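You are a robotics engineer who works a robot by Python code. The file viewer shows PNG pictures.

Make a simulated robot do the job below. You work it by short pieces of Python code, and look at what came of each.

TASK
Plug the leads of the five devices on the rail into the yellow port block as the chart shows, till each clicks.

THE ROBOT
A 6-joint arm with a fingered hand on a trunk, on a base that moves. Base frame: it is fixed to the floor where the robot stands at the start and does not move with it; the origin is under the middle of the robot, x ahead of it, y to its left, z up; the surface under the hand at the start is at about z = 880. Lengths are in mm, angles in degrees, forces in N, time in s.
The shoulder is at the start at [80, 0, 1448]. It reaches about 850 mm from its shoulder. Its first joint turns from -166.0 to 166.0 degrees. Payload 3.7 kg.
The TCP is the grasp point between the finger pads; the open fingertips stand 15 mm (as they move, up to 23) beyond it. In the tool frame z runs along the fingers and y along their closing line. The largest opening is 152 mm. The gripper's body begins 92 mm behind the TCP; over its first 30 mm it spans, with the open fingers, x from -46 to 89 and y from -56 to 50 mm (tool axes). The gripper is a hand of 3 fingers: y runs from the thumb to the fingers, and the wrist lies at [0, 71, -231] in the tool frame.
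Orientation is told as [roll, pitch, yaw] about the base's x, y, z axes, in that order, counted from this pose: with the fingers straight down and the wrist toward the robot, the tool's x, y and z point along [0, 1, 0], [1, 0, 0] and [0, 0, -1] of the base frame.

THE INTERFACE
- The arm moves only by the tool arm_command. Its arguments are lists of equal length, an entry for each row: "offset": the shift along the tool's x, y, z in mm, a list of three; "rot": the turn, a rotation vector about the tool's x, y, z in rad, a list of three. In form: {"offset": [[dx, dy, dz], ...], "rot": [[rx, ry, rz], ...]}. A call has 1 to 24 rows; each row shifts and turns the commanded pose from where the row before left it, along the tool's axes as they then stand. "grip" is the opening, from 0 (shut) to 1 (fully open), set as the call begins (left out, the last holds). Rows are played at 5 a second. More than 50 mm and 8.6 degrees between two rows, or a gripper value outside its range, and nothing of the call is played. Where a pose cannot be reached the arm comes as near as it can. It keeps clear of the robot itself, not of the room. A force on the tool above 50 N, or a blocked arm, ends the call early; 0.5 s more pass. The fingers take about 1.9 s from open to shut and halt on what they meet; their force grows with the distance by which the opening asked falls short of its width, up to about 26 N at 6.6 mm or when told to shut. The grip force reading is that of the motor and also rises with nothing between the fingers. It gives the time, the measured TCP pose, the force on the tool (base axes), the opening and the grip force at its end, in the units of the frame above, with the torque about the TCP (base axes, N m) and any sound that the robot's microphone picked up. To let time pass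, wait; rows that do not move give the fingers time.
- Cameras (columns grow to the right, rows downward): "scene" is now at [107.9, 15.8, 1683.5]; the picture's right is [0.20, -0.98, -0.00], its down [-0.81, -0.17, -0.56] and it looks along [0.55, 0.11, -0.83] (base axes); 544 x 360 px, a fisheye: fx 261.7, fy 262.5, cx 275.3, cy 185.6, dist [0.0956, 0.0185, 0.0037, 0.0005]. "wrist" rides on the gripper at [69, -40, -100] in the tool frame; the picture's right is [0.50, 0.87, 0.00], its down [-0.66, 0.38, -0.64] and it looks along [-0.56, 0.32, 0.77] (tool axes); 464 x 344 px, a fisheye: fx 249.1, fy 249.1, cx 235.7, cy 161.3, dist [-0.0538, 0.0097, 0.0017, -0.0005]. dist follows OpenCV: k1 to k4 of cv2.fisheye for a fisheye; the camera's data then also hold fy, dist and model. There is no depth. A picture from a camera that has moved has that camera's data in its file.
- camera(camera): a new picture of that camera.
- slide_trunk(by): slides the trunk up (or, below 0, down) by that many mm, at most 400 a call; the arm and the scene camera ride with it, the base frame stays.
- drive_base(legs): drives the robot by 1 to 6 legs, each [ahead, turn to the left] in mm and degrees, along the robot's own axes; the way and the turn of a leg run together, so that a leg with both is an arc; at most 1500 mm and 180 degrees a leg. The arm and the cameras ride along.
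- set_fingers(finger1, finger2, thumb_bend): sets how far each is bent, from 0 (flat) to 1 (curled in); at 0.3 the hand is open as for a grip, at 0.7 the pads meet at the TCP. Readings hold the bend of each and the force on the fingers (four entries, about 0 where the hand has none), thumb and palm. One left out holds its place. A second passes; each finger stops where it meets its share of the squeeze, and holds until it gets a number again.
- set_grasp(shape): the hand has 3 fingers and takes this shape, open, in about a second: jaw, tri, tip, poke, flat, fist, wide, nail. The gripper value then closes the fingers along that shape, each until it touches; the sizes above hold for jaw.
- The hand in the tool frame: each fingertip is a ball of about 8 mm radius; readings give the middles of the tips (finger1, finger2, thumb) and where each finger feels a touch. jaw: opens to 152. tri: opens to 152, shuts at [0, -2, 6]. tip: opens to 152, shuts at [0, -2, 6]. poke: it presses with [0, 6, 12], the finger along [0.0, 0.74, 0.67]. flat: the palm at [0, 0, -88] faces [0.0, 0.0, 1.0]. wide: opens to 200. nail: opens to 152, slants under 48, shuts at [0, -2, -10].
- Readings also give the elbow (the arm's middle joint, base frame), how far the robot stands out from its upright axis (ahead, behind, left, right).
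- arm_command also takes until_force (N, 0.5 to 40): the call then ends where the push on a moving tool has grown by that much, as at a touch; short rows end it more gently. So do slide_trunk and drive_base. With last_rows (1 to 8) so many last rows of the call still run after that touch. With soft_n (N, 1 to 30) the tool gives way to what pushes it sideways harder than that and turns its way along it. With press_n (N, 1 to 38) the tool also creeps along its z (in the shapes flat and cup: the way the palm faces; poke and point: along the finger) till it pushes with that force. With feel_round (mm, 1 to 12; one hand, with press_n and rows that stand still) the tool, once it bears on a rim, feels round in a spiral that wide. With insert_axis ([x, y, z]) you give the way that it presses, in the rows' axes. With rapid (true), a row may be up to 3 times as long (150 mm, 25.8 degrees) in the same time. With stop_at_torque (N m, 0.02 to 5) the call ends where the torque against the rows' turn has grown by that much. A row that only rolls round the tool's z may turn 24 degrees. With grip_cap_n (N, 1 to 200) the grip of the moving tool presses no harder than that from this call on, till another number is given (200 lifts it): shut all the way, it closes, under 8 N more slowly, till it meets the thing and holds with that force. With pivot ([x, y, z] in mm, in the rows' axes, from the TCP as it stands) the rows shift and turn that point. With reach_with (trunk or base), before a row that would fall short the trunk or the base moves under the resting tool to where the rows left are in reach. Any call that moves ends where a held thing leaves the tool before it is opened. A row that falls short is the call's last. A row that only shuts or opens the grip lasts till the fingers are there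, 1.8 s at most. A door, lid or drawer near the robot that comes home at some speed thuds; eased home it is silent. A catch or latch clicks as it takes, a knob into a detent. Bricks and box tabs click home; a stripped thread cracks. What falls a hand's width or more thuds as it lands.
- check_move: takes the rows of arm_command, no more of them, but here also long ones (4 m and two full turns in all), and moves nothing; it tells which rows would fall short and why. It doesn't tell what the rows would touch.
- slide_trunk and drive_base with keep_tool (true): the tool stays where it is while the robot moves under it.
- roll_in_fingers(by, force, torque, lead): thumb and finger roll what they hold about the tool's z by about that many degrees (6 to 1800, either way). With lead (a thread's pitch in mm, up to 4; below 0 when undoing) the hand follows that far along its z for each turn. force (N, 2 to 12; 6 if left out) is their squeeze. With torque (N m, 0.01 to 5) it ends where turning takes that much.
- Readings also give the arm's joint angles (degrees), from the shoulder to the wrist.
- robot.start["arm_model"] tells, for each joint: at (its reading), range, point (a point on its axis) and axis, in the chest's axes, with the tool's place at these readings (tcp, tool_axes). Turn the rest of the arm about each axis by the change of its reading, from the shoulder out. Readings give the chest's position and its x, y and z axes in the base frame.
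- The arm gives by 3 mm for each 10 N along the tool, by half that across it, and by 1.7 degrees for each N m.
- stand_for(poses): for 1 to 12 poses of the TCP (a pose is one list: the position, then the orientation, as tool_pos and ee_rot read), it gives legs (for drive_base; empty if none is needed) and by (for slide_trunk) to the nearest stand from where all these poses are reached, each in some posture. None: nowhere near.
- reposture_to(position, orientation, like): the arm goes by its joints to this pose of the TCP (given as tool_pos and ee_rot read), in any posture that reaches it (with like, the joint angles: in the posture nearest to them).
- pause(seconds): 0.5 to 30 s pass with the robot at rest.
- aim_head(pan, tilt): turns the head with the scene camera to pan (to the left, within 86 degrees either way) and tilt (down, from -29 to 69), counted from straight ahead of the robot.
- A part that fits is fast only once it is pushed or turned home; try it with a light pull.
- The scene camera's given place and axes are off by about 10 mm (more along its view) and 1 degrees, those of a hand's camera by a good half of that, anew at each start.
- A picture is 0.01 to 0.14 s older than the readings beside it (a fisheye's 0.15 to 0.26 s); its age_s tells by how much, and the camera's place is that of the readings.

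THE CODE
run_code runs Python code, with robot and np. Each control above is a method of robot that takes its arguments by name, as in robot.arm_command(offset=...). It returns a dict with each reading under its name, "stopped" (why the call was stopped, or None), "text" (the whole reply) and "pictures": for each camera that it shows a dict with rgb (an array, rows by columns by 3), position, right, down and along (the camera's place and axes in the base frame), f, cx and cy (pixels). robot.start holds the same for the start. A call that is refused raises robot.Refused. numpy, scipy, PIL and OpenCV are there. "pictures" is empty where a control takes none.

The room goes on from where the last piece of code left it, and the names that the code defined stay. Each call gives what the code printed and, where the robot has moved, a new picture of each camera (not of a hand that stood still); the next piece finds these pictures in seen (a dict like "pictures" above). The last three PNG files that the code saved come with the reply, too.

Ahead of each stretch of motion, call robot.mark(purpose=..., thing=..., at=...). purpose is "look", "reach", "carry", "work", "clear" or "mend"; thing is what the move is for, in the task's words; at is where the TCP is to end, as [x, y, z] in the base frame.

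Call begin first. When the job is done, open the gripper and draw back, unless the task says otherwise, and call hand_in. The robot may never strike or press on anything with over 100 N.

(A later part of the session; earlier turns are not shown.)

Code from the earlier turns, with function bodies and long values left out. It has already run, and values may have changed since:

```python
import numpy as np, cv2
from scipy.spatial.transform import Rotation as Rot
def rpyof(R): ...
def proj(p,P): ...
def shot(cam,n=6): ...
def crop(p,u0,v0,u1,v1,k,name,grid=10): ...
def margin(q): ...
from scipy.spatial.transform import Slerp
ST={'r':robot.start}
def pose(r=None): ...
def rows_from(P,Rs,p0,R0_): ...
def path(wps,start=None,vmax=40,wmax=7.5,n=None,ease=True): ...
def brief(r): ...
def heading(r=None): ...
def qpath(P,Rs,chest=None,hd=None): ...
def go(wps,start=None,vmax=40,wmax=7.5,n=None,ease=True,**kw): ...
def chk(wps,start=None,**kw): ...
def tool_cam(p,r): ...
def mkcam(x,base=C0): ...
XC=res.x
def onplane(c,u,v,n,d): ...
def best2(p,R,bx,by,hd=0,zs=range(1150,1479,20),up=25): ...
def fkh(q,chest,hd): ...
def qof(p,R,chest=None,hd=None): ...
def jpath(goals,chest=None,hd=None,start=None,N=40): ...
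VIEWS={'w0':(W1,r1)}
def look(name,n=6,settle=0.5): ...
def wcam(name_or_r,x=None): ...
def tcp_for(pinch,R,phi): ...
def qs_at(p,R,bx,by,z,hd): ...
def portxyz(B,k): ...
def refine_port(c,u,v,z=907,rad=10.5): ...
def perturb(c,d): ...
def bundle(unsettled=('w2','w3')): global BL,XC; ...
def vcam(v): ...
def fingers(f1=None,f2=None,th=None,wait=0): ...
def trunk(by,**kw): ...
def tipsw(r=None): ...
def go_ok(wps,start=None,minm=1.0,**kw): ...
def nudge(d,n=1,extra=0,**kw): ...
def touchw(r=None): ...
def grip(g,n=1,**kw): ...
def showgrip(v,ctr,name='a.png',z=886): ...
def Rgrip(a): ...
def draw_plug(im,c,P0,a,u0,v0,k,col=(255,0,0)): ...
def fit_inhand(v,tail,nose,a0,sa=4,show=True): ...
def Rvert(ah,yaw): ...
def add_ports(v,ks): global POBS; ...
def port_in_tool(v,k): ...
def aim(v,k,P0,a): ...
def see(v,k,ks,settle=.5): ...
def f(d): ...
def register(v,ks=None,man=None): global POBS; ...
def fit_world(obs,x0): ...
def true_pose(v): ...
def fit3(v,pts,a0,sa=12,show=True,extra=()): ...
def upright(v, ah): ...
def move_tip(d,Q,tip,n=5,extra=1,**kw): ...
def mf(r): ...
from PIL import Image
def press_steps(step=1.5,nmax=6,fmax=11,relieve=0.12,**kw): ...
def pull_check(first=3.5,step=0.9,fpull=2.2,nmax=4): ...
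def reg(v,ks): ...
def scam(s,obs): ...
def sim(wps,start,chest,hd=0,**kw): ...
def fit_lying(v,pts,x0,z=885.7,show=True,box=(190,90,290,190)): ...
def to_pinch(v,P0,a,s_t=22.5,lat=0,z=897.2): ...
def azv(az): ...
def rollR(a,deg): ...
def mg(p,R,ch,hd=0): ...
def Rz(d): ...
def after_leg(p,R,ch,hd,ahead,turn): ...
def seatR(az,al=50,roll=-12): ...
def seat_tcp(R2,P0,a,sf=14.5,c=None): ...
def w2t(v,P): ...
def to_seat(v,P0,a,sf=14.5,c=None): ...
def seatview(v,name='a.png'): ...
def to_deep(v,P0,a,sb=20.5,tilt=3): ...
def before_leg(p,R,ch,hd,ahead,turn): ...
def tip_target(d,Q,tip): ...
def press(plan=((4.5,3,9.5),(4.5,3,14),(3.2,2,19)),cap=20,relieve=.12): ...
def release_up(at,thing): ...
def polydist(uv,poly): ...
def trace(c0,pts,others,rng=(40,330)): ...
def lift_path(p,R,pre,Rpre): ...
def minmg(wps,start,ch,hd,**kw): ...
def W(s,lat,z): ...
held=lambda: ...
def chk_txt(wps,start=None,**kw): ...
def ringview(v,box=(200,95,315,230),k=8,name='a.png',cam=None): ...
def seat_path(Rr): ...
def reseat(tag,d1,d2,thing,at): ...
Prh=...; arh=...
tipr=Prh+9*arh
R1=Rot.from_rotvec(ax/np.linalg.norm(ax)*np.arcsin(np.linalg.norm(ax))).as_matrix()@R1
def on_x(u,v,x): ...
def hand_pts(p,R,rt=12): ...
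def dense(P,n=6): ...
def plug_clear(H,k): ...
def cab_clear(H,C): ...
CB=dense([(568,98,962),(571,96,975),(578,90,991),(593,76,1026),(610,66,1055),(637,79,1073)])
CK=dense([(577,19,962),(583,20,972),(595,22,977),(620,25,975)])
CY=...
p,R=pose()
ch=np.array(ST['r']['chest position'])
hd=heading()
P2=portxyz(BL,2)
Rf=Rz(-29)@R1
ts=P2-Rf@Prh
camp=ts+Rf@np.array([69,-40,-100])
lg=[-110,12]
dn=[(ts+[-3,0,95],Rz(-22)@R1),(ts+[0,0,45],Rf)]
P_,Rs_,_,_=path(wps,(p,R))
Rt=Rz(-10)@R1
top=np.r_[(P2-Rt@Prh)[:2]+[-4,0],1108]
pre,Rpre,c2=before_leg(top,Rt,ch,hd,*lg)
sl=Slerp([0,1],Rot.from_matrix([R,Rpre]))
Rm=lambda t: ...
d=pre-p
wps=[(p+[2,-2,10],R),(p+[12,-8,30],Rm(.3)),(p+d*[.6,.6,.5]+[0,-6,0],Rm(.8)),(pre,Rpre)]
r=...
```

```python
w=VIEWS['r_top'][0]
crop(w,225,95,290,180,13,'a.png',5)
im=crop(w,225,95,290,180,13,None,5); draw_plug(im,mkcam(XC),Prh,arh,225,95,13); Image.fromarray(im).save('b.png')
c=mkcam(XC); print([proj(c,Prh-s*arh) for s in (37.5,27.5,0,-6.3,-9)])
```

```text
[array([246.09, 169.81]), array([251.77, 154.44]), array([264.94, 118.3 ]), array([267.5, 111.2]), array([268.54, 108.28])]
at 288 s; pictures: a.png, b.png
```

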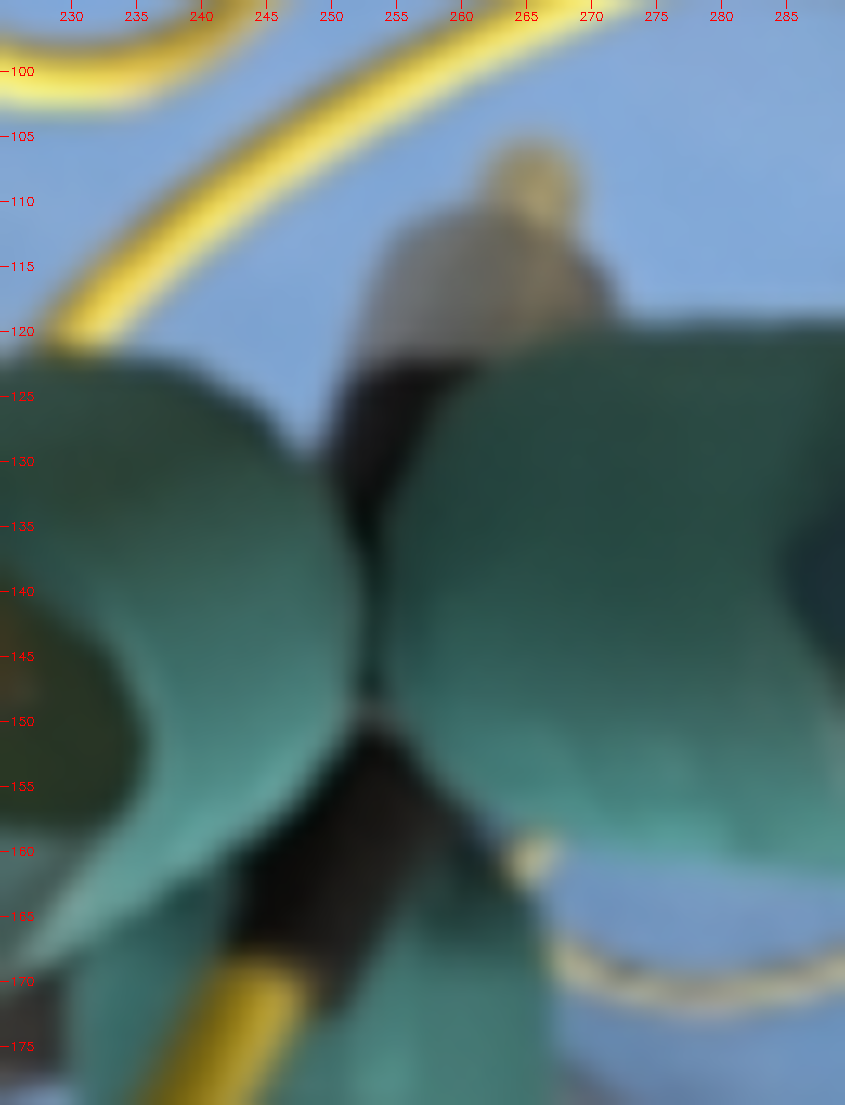

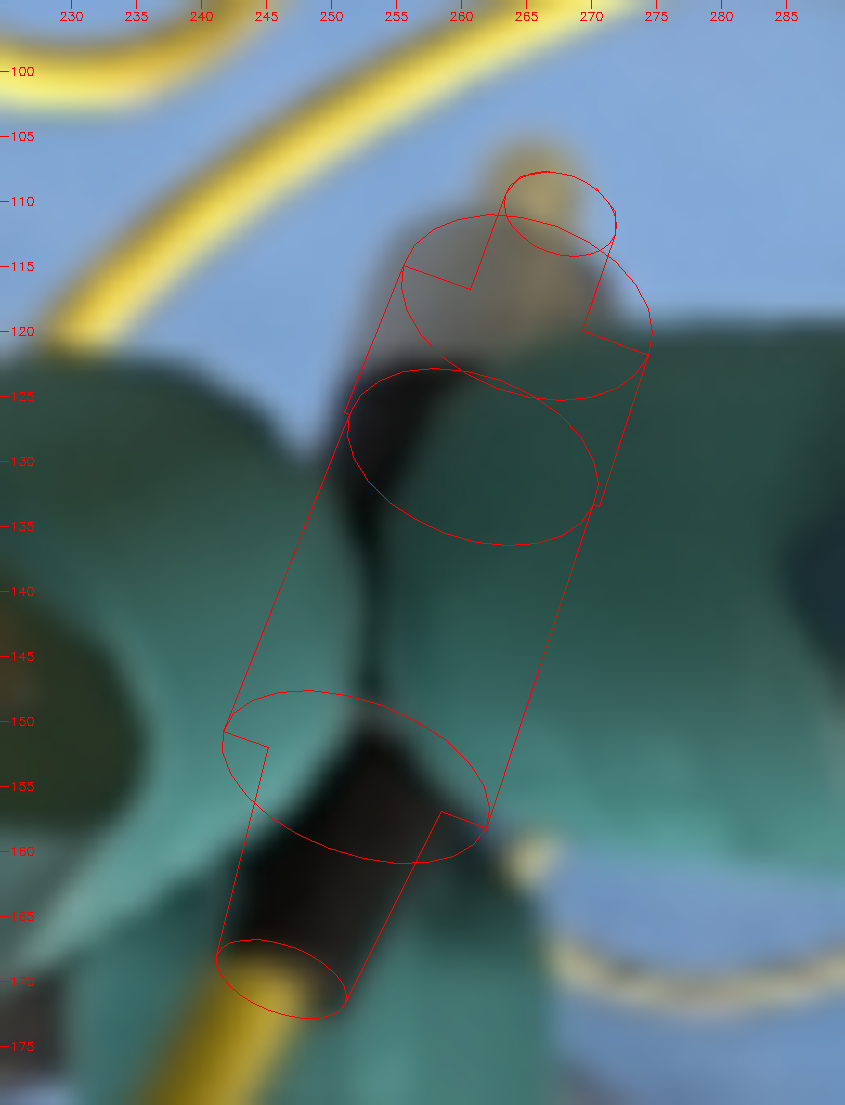

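```python
Prh2,arh2=fit3('r_top',[(37.5,(245.6,170.3)),(27.5,(250.9,154.2)),(-6.3,(265.4,109.2))],arh)
register('r_top',ks=[2,5,6])
ringview('r_top',box=(250,0,390,80),k=8,name='b.png')
d,aw=aim('r_top',2,Prh2,arh2)
```

```text
nut front [ 9.87  3.98 28.88] axis [0.44 0.08 0.9 ] alpha 63.6 dev [-0.15 -2.68] sd [0.47 0.41 0.53 0.94 0.98] 
res [ 0.04 -0.13 -0.06  0.14  0.03  0.    0.38  0.54 -0.11 -0.16 -0.27  0.43 -0.01 -0.22] 
tips at [np.float64(21.2), np.float64(29.4), np.float64(27.3)] dist [np.float64(11.1), np.float64(11.0), np.float64(11.6)] tip [13.8   4.73 36.94]
r_top 2 [295.94  17.65] [-1.02 -0.08] 7.24
r_top 5 [346.    27.58] [-0.72  0.08] 7.14
code24:12: RuntimeWarning: divide by zero encountered in divide
  bg=np.median(yel[(rr>9.5)&(rr<10.5)]); m=np.clip((.75*bg-yel)/(.5*bg),0,1)*(rr<rad)
r_top 6 [nan nan] [nan nan] nan
r_top VD [-0.54  0.41 -0.31  0.02  0.04  0.03] res [ 0.2  0.1 -0.1 -0.1]
port - tip (world) [   4.78    0.5  -156.54] plug axis (world) [-0.   -0.05 -1.  ] tilt 2.4393854270028212
at 288 s; pictures: a.png, b.png
```

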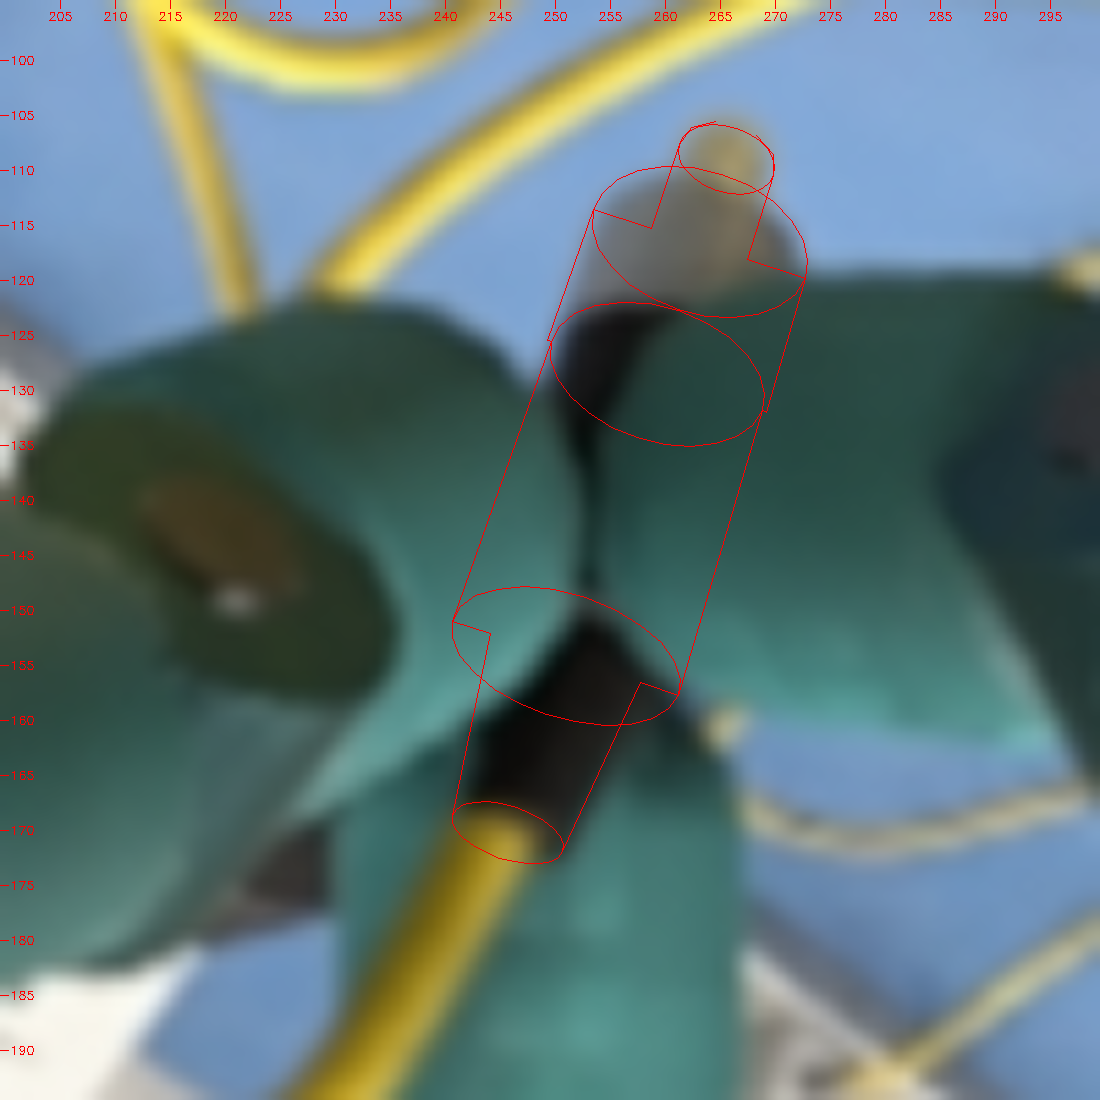

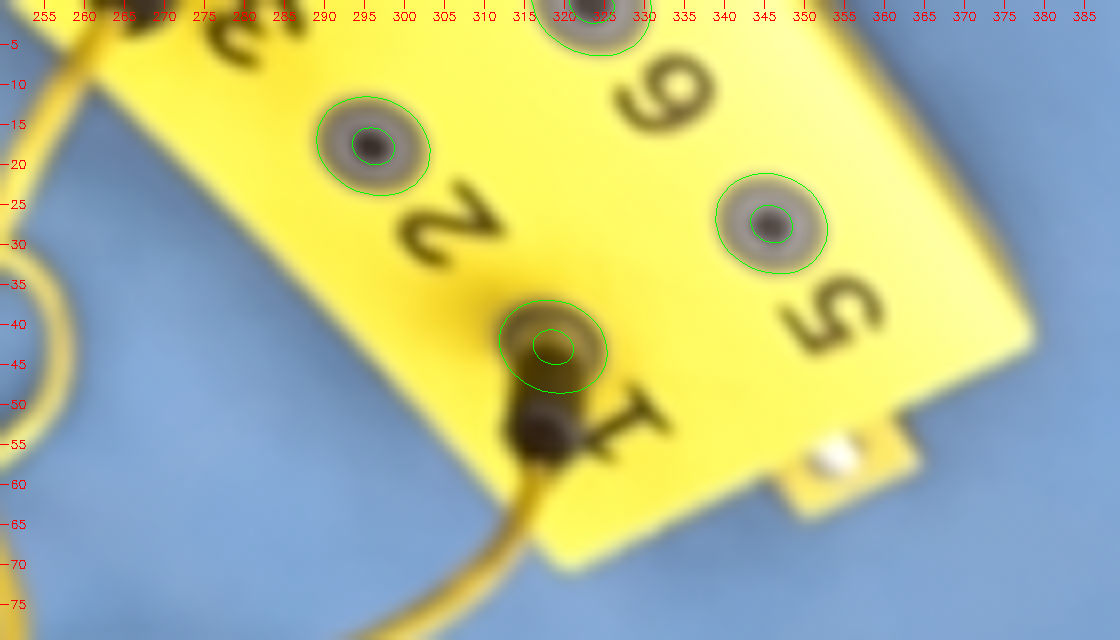

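```python
Prh,arh=Prh2,arh2; tipr=Prh+9*arh
Q=Rz(-18)@upright('r_top',arh)
t10,Rf=tip_target(d+[0,0,10],Q,tipr)
p,R=pose(); sl=Slerp([0,1],Rot.from_matrix([R,Rf]))
wps=[(t10+[-13,-4,85],sl(.7).as_matrix()),(t10+[-5,-2,28],Rf),(t10,Rf)]
ch=np.array(ST['r']['chest position']); hd=heading()
print(t10,rpyof(Rf),minmg(wps,(p,R),ch,hd,vmax=28))
P_,Rs_,_,_=path(wps,(p,R),vmax=28)
for pp,RR in zip(P_,Rs_):
    H=hand_pts(pp,RR); print(np.round(pp),[round(cab_clear(H,C)) for C in (CB,CK,CY)],[round(plug_clear(H,k)) for k in (1,3)])
r=go_ok(wps,vmax=28)
w=look('r_10'); print(ST['r']['mean force'],ST['r']['finger forces'])
Image.fromarray(cv2.resize(w['rgb'],None,fx=2.5,fy=2.5,interpolation=cv2.INTER_CUBIC)).save('b.png')
ringview('r_10',box=(215,60,330,185),k=8,name='a.png',cam=wcam('r_10'))
```

```text
[569.08  56.62 959.97] [-26.03   4.79  88.89] 7.752713563308447
[ 563.   56. 1098.] [46, 113, 53] [123, 124]
[ 559.   54. 1081.] [37, 97, 46] [107, 108]
[ 556.   53. 1057.] [29, 76, 40] [86, 85]
[ 557.   53. 1033.] [20, 55, 37] [65, 62]
[ 560.   54. 1010.] [12, 34, 36] [46, 41]
[564.  55. 986.] [1, 19, 31] [31, 22]
[568.  56. 968.] [-7, 14, 28] [26, 14]
[569.  57. 960.] [-9, 12, 28] [24, 12]
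t 290.2 stop None pos [569.1, 56.3, 958.7] rpy [-25.9, 4.7, 88.7] F [-0.3, 0.2, -0.5] T [-0.03, 0.03, -0.01]
   q [-30.8, 3.6, 0.0, 103.3, -51.6, -100.0, -69.5] chest [100.5, 28.7, 1455.5] bend [0.69, 0.68, 0.68] ff [7.4, 9.5, 0.0, 0.1, 6.6, 0.0] tips [[9.2, 4.8, 4.5], [-11.8, 6.8, 6.4], [0.0, -9.7, 4.5]]
   extra {'touch': [[3.4, 3.9, 7.7], [-7.3, 4.3, 7.1], [0.3, -2.4, 6.4]], "joints allow a turn about the tool's z of": [30.0, -90.0]}
[0.17, -0.02, -0.16] [7.4, 9.6, 0.0, 0.0, 6.6, 0.0]
at 291 s; pictures: scene, wrist, b.png, a.png
```

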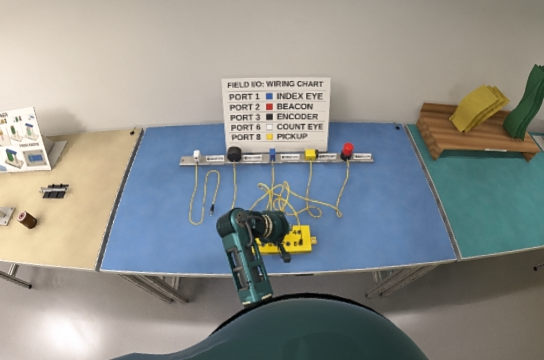

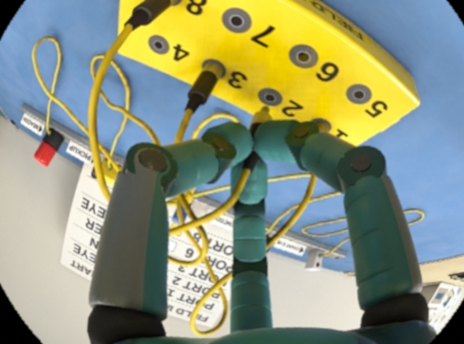

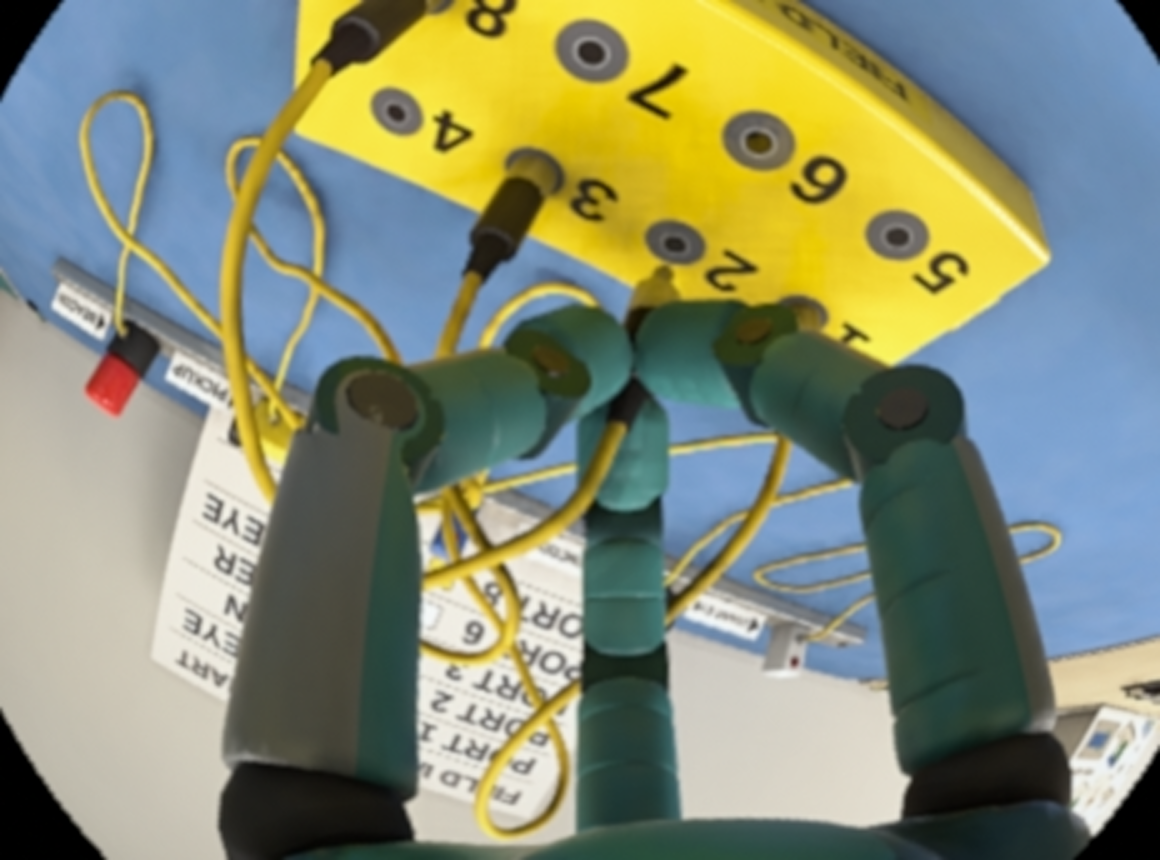

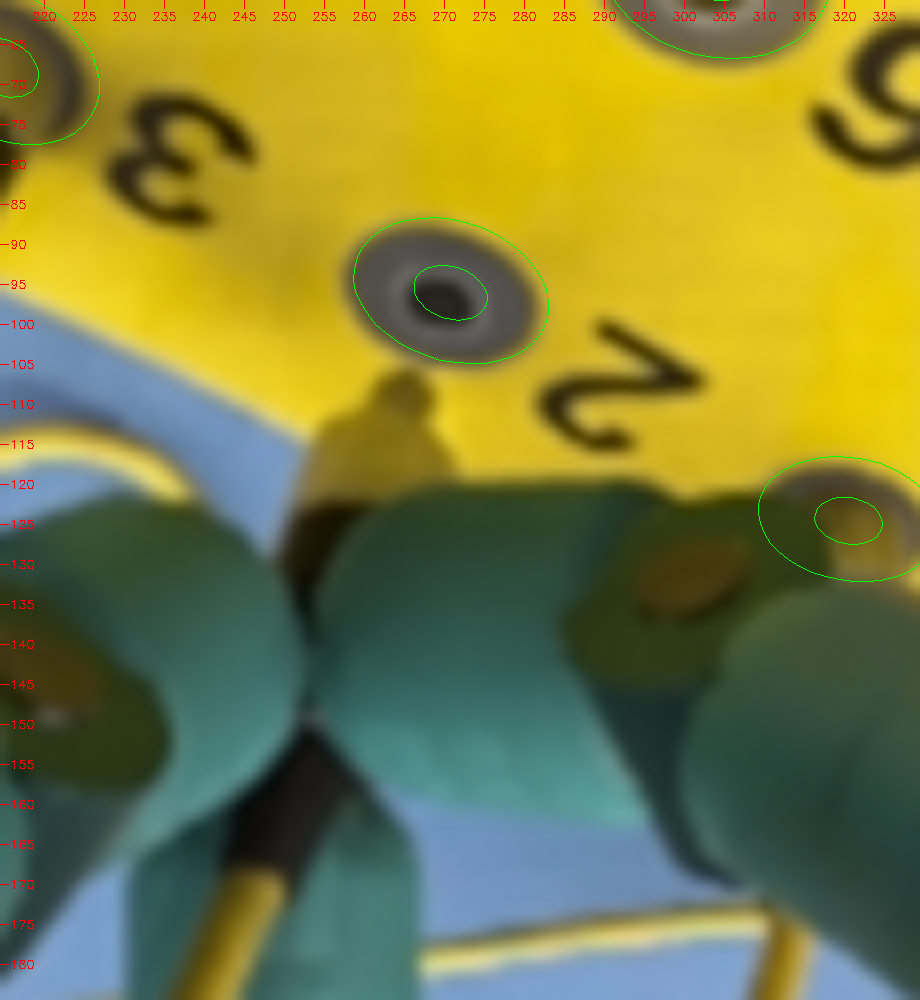

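```python
Prh,arh=fit3('r_10',[(37.5,(245.9,170.2)),(27.5,(250.9,154.2)),(-6.3,(264.7,109.2))],arh); tipr=Prh+9*arh
register('r_10',ks=[2,4,5,6,7])
d,aw=aim('r_10',2,Prh,arh)
ringview('r_10',box=(215,60,330,185),k=8,name='b.png')
```

```text
nut front [ 9.37  3.9  29.53] axis [0.43 0.07 0.9 ] alpha 64.1 dev [-0.64 -0.31] sd [0.46 0.41 0.51 0.93 0.98] 
res [-0.14 -0.16 -0.18  0.02 -0.1   0.04 -0.49  0.72 -0.05 -0.15 -0.71  0.85 -0.05 -0.03] 
tips at [np.float64(22.5), np.float64(29.7), np.float64(27.5)] dist [np.float64(10.9), np.float64(10.4), np.float64(11.8)] tip [13.25  4.55 37.63]
r_10 2 [269.56  97.03] [-1.2   0.97] 7.98
r_10 4 [158.12  44.4 ] [-1.74  0.22] 7.83
r_10 5 [358.51  93.95] [-0.54  1.39] 7.9
r_10 6 [302.97  56.1 ] [-0.83  1.05] 7.94
r_10 7 [236.1   20.16] [-1.17  0.57] 7.99
r_10 VD [ 0.04  0.3  -1.26 -0.05  0.    0.16] res [ 0.1  0.   0.2  0.3  0.  -0.1 -0.  -0.1 -0.1 -0. ]
port - tip (world) [-1.21  0.32 -7.87] plug axis (world) [ 0.   -0.01 -1.  ] tilt nan
at 291 s; pictures: a.png, b.png
```

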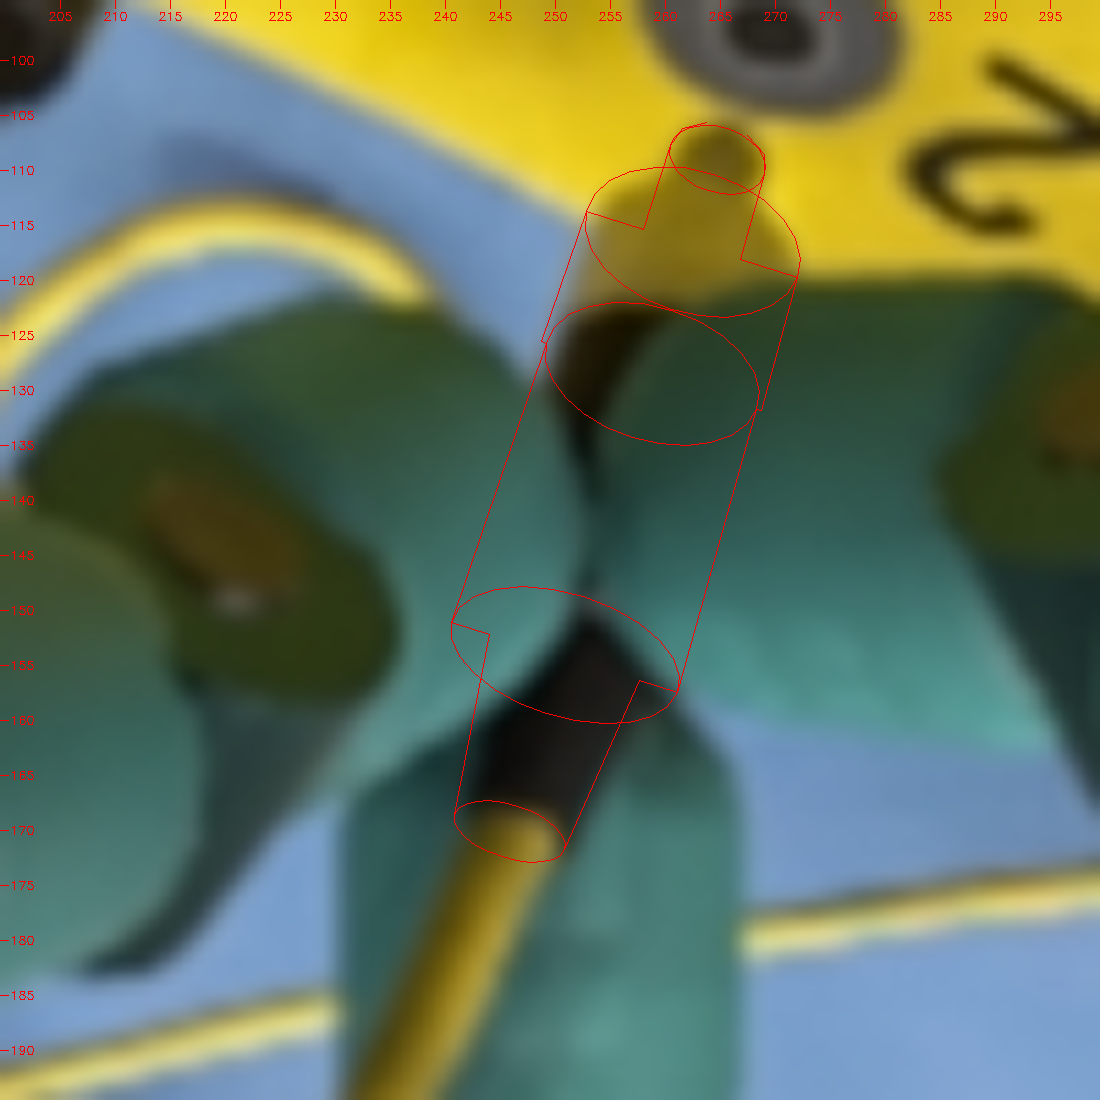

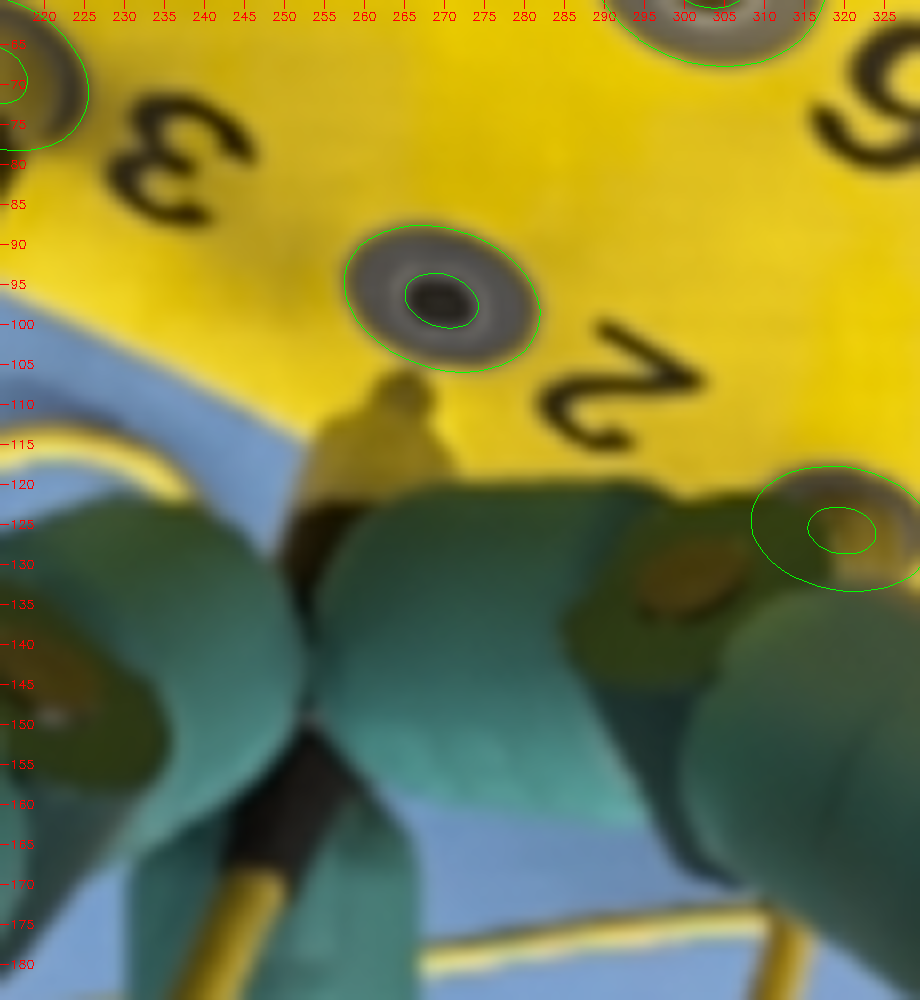

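```python
robot.mark(purpose='work',thing='press beacon plug into port 2',at=[568.2,56.6,938.0])
p,R=pose()
rows=[[-.8,.25,-2.5],[-.2,.05,-3.2],[0,0,-2.7],[0,0,-1.8]]
r=robot.arm_command(offset=[(R.T@np.array(x)).tolist() for x in rows],rot=[[0,0,0]]*4); ST['r']=r; brief(r)
w=look('r_in',n=3,settle=0)
register('r_in',ks=[4,5,6,7]); ringview('r_in',box=(230,85,300,180),k=11,name='a.png')
d,aw=aim('r_in',2,Prh,arh)
```

```text
t 292.0 stop None pos [567.6, 56.2, 949.6] rpy [-25.8, 4.6, 88.8] F [-2.0, 0.1, 2.5] T [0.0, 0.05, 0.0]
   q [-31.0, 3.2, 0.0, 101.8, -51.3, -98.9, -68.0] chest [99.5, 29.2, 1456.5] bend [0.69, 0.68, 0.68] ff [11.8, 12.6, 0.1, 0.1, 10.9, 0.0] tips [[9.2, 4.8, 4.5], [-11.8, 6.8, 6.4], [1.0, -7.8, 4.9]]
   extra {'touch': [[5.3, 5.3, 10.2], [-7.1, 5.3, 6.5], [-0.8, -3.2, 5.7]], "joints allow a turn about the tool's z of": [30.0, -90.0]}
r_in 4 [150.62  53.79] [-1.49 -0.41] 7.76
r_in 5 [356.44 105.25] [-1.7   0.21] 7.85
r_in 6 [298.66  66.66] [-1.96  0.01] 7.87
r_in 7 [229.04  29.75] [-1.6  0.1] 7.93
r_in VD [-0.48  0.65 -0.17 -0.05 -0.01  0.15] res [ 0.1  0.3  0.1 -0.1  0.1 -0.  -0.2 -0.1]
port - tip (world) [0.78 0.18 0.62] plug axis (world) [ 0.   -0.01 -1.  ] tilt nan
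at 292 s; pictures: scene, wrist, a.png
```

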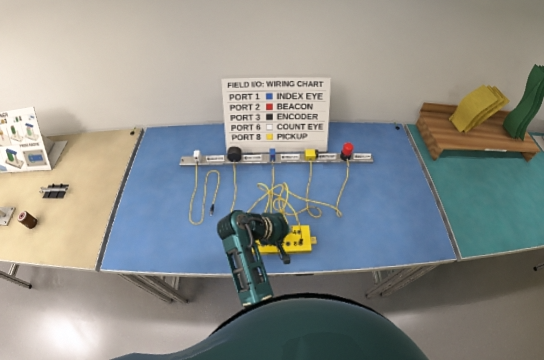

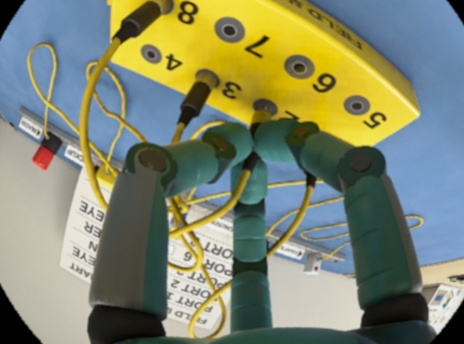

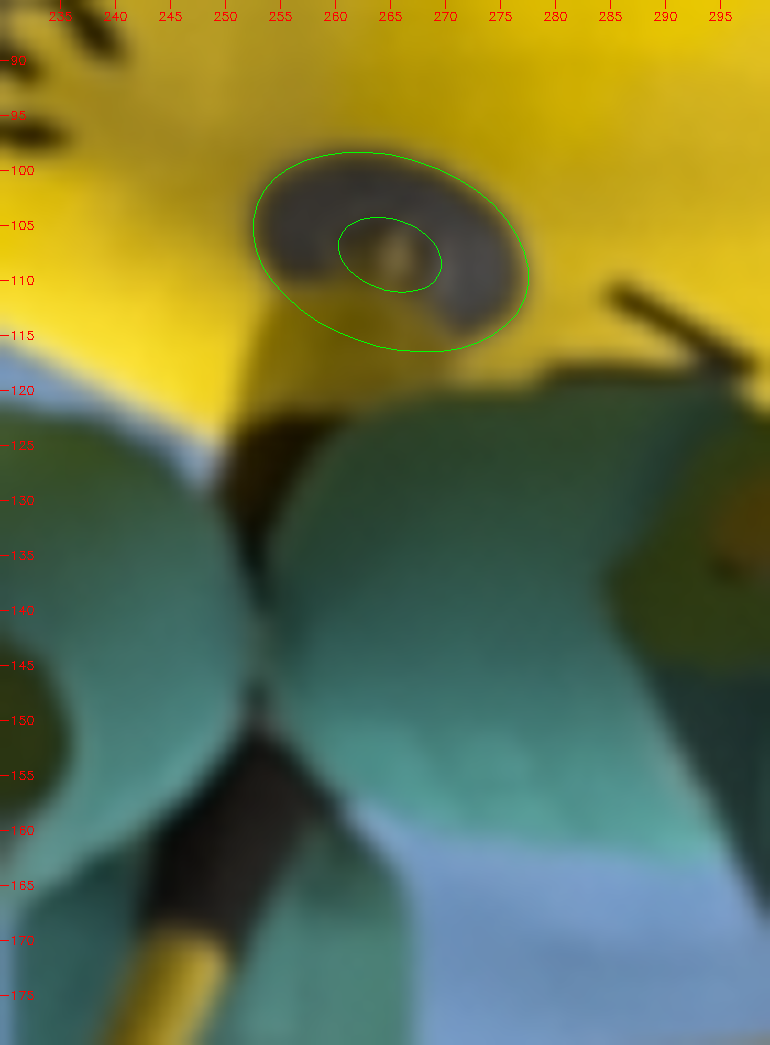

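```python
h=press(((4.5,3,9.5),(4.5,3,14),(4.0,2,19)))
print(h)
w=look('r_pr',n=3,settle=0); crop(w,225,85,305,180,10,'a.png',5)
```

```text
0 t 293.1 pos [566.4, 57.6, 947.8] F [-2.0, 0.3, 7.1] ff [16.9, 20.3, 0.0, 0.0, 18.1, 0.0] open 9.4 None heard None
1 t 294.1 pos [566.3, 58.2, 943.0] F [-3.5, 0.6, 9.7] ff [19.0, 21.5, 0.0, 0.1, 18.5, 0.1] open 9.8 None heard None
2 t 294.6 pos [565.7, 58.4, 942.6] F [-3.7, 0.2, 11.5] ff [18.6, 22.4, 0.0, 0.0, 18.5, 0.0] open 9.8 None heard snap
['snap']
at 295 s; pictures: scene, wrist, a.png
```

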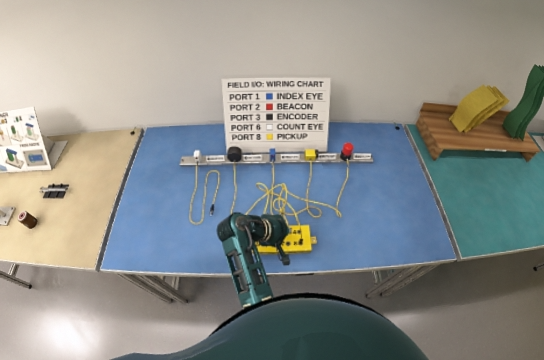

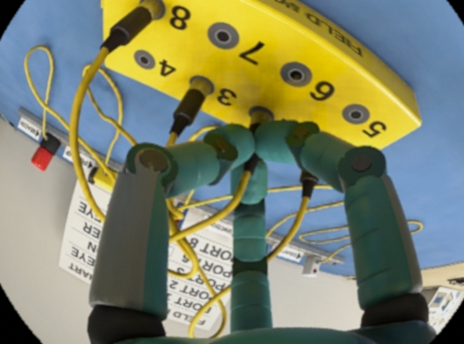

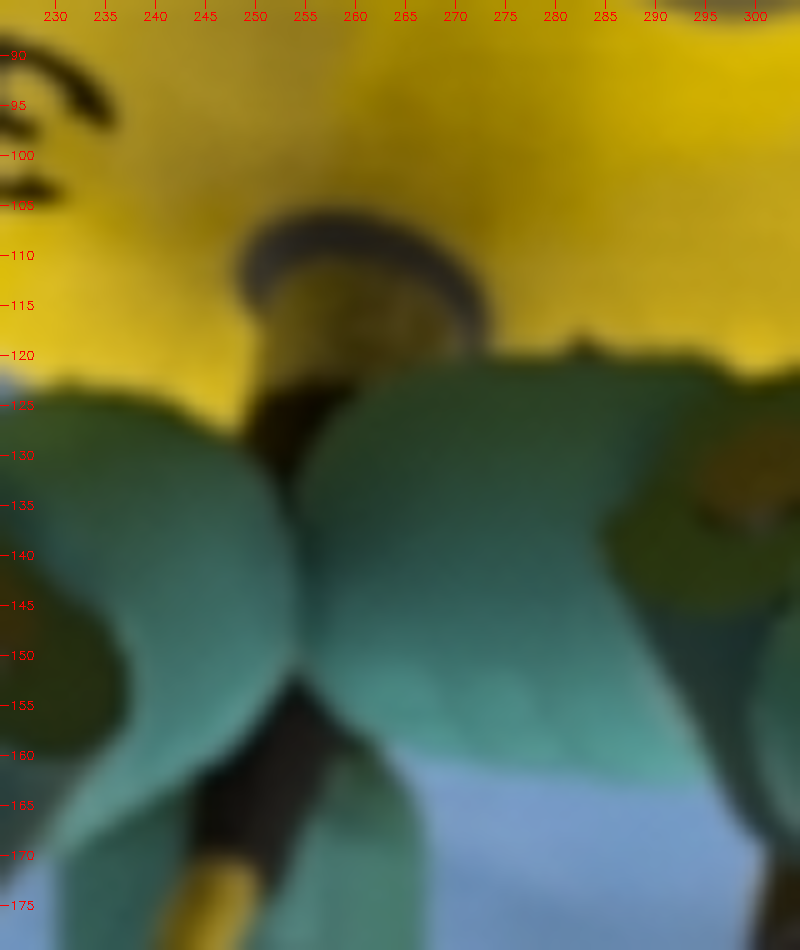

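```python
robot.mark(purpose='work',thing='light pull on beacon plug in port 2',at=[566.5,57.8,944.5])
r=pull_check(0.45*11.5+1.8,1.2,2.2,4)
w=look('r_pull',n=3,settle=0); crop(w,225,85,305,180,10,'a.png',5)
```

```text
0 t 295.3 pos [566.0, 57.2, 942.8] F [-2.2, 1.1, 0.5] ff [16.7, 18.8, 0.0, 0.0, 16.1, 0.0] None None
1 t 295.9 pos [566.0, 56.7, 943.1] F [-3.1, 0.4, -2.0] ff [16.5, 17.9, 0.0, 0.0, 14.9, 0.0] None None
2 t 296.2 pos [566.0, 56.7, 943.3] F [-2.5, -0.7, -5.0] ff [16.3, 17.5, 0.0, 0.1, 13.7, 0.0] None None
at 296 s; pictures: scene, wrist, a.png
```

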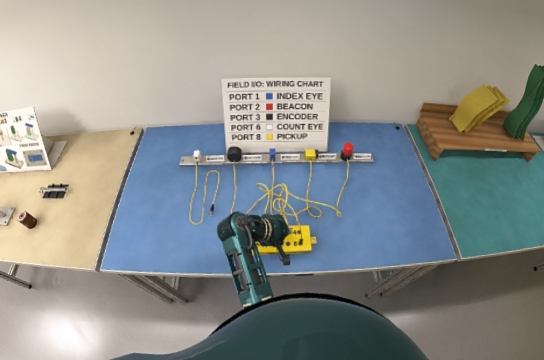

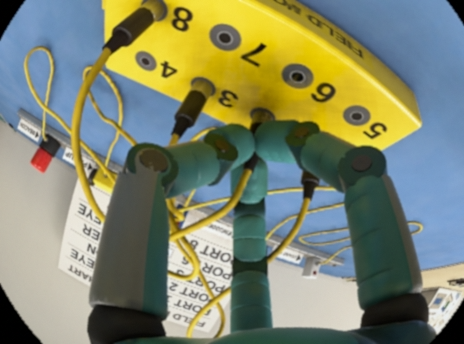

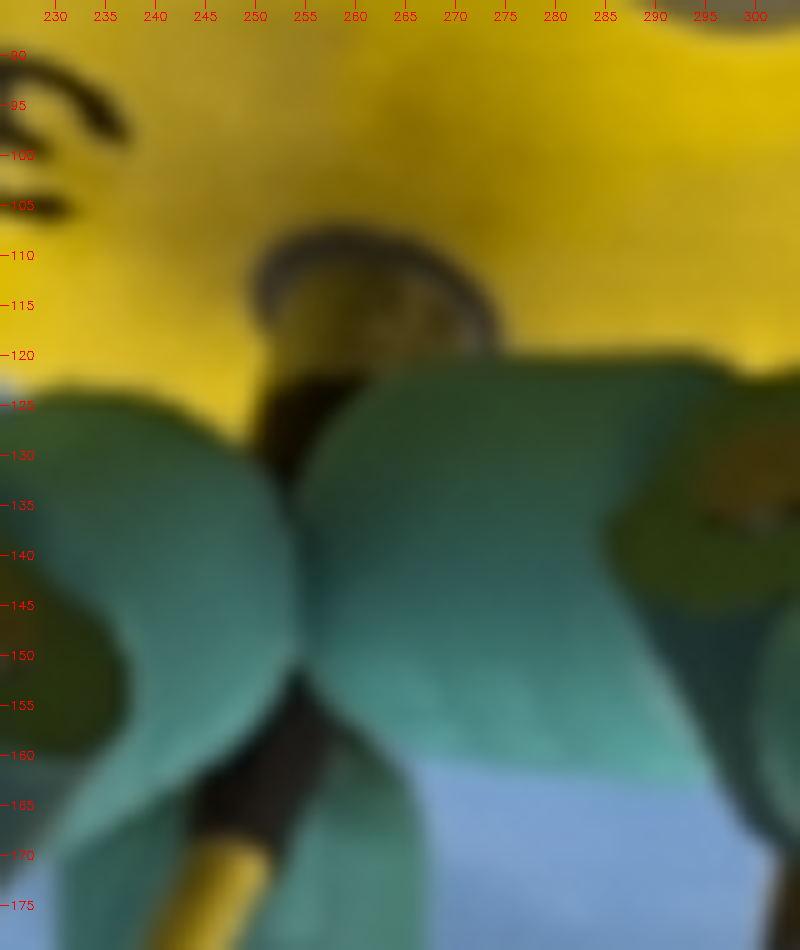

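```python
release_up([569.2,56.7,1023.0],'beacon plug')
w=look('r_up',n=4,settle=0)
Image.fromarray(cv2.resize(w['rgb'],None,fx=2.5,fy=2.5,interpolation=cv2.INTER_CUBIC)).save('b.png')
s=shot('scene'); SC_w=s
crop(s,170,130,380,270,6,'a.png',10); print(ST['r']['text'])
```

```text
t 299.8 stop None pos [570.9, 56.3, 1028.7] rpy [-26.1, 5.1, 88.9] F [-0.3, -0.4, 0.9] T [-0.01, 0.06, 0.01]
   q [-30.8, 7.0, 0.0, 114.4, -54.9, -108.3, -81.6] chest [100.5, 29.8, 1455.5] bend [0.64, 0.64, 0.63] ff [0.0, 0.0, 0.0, 0.0, 0.0, 0.1] tips [[16.7, 10.1, 5.9], [-16.9, 10.5, 6.2], [-0.8, -19.2, 6.3]]
   extra {"joints allow a turn about the tool's z of": [10.0, -90.0]}
time_s: 299.8
tool_pos: [570.9, 56.3, 1028.7]
ee_rot: [-26.1, 5.1, 88.9]
wrist_force: [-0.3, -0.4, 0.9]
torque: [-0.01, 0.06, 0.01]
opening: 23.8
finger_force: 0.1
shape: jaw
bend: [0.64, 0.64, 0.63]
finger forces: [0.0, 0.0, 0.0, 0.0, 0.0, 0.1]
fingertips: [[16.7, 10.1, 5.9], [-16.9, 10.5, 6.2], [-0.8, -19.2, 6.3]]
joint angles: [-30.8, 7.0, 0.0, 114.4, -54.9, -108.3, -81.6]
elbow: [251.5, 50.8, 1124.6]
joints allow a turn about the tool's z of: [10.0, -90.0]
trunk travel left (down, up): [-816.0, 24.0]
robot x, y, heading: [99.4, 29.0, -7.5]
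stands out: [500.0, 268.0, 304.0, 304.0]
chest position: [100.5, 29.8, 1455.5]
chest axes: [[0.9918, -0.1274, 0.0], [0.1274, 0.9918, -0.0001], [0.0, 0.0001, 1.0]]
head pan, tilt: [11.5, 56.0]
at 300 s; pictures: scene, wrist, b.png, a.png
```

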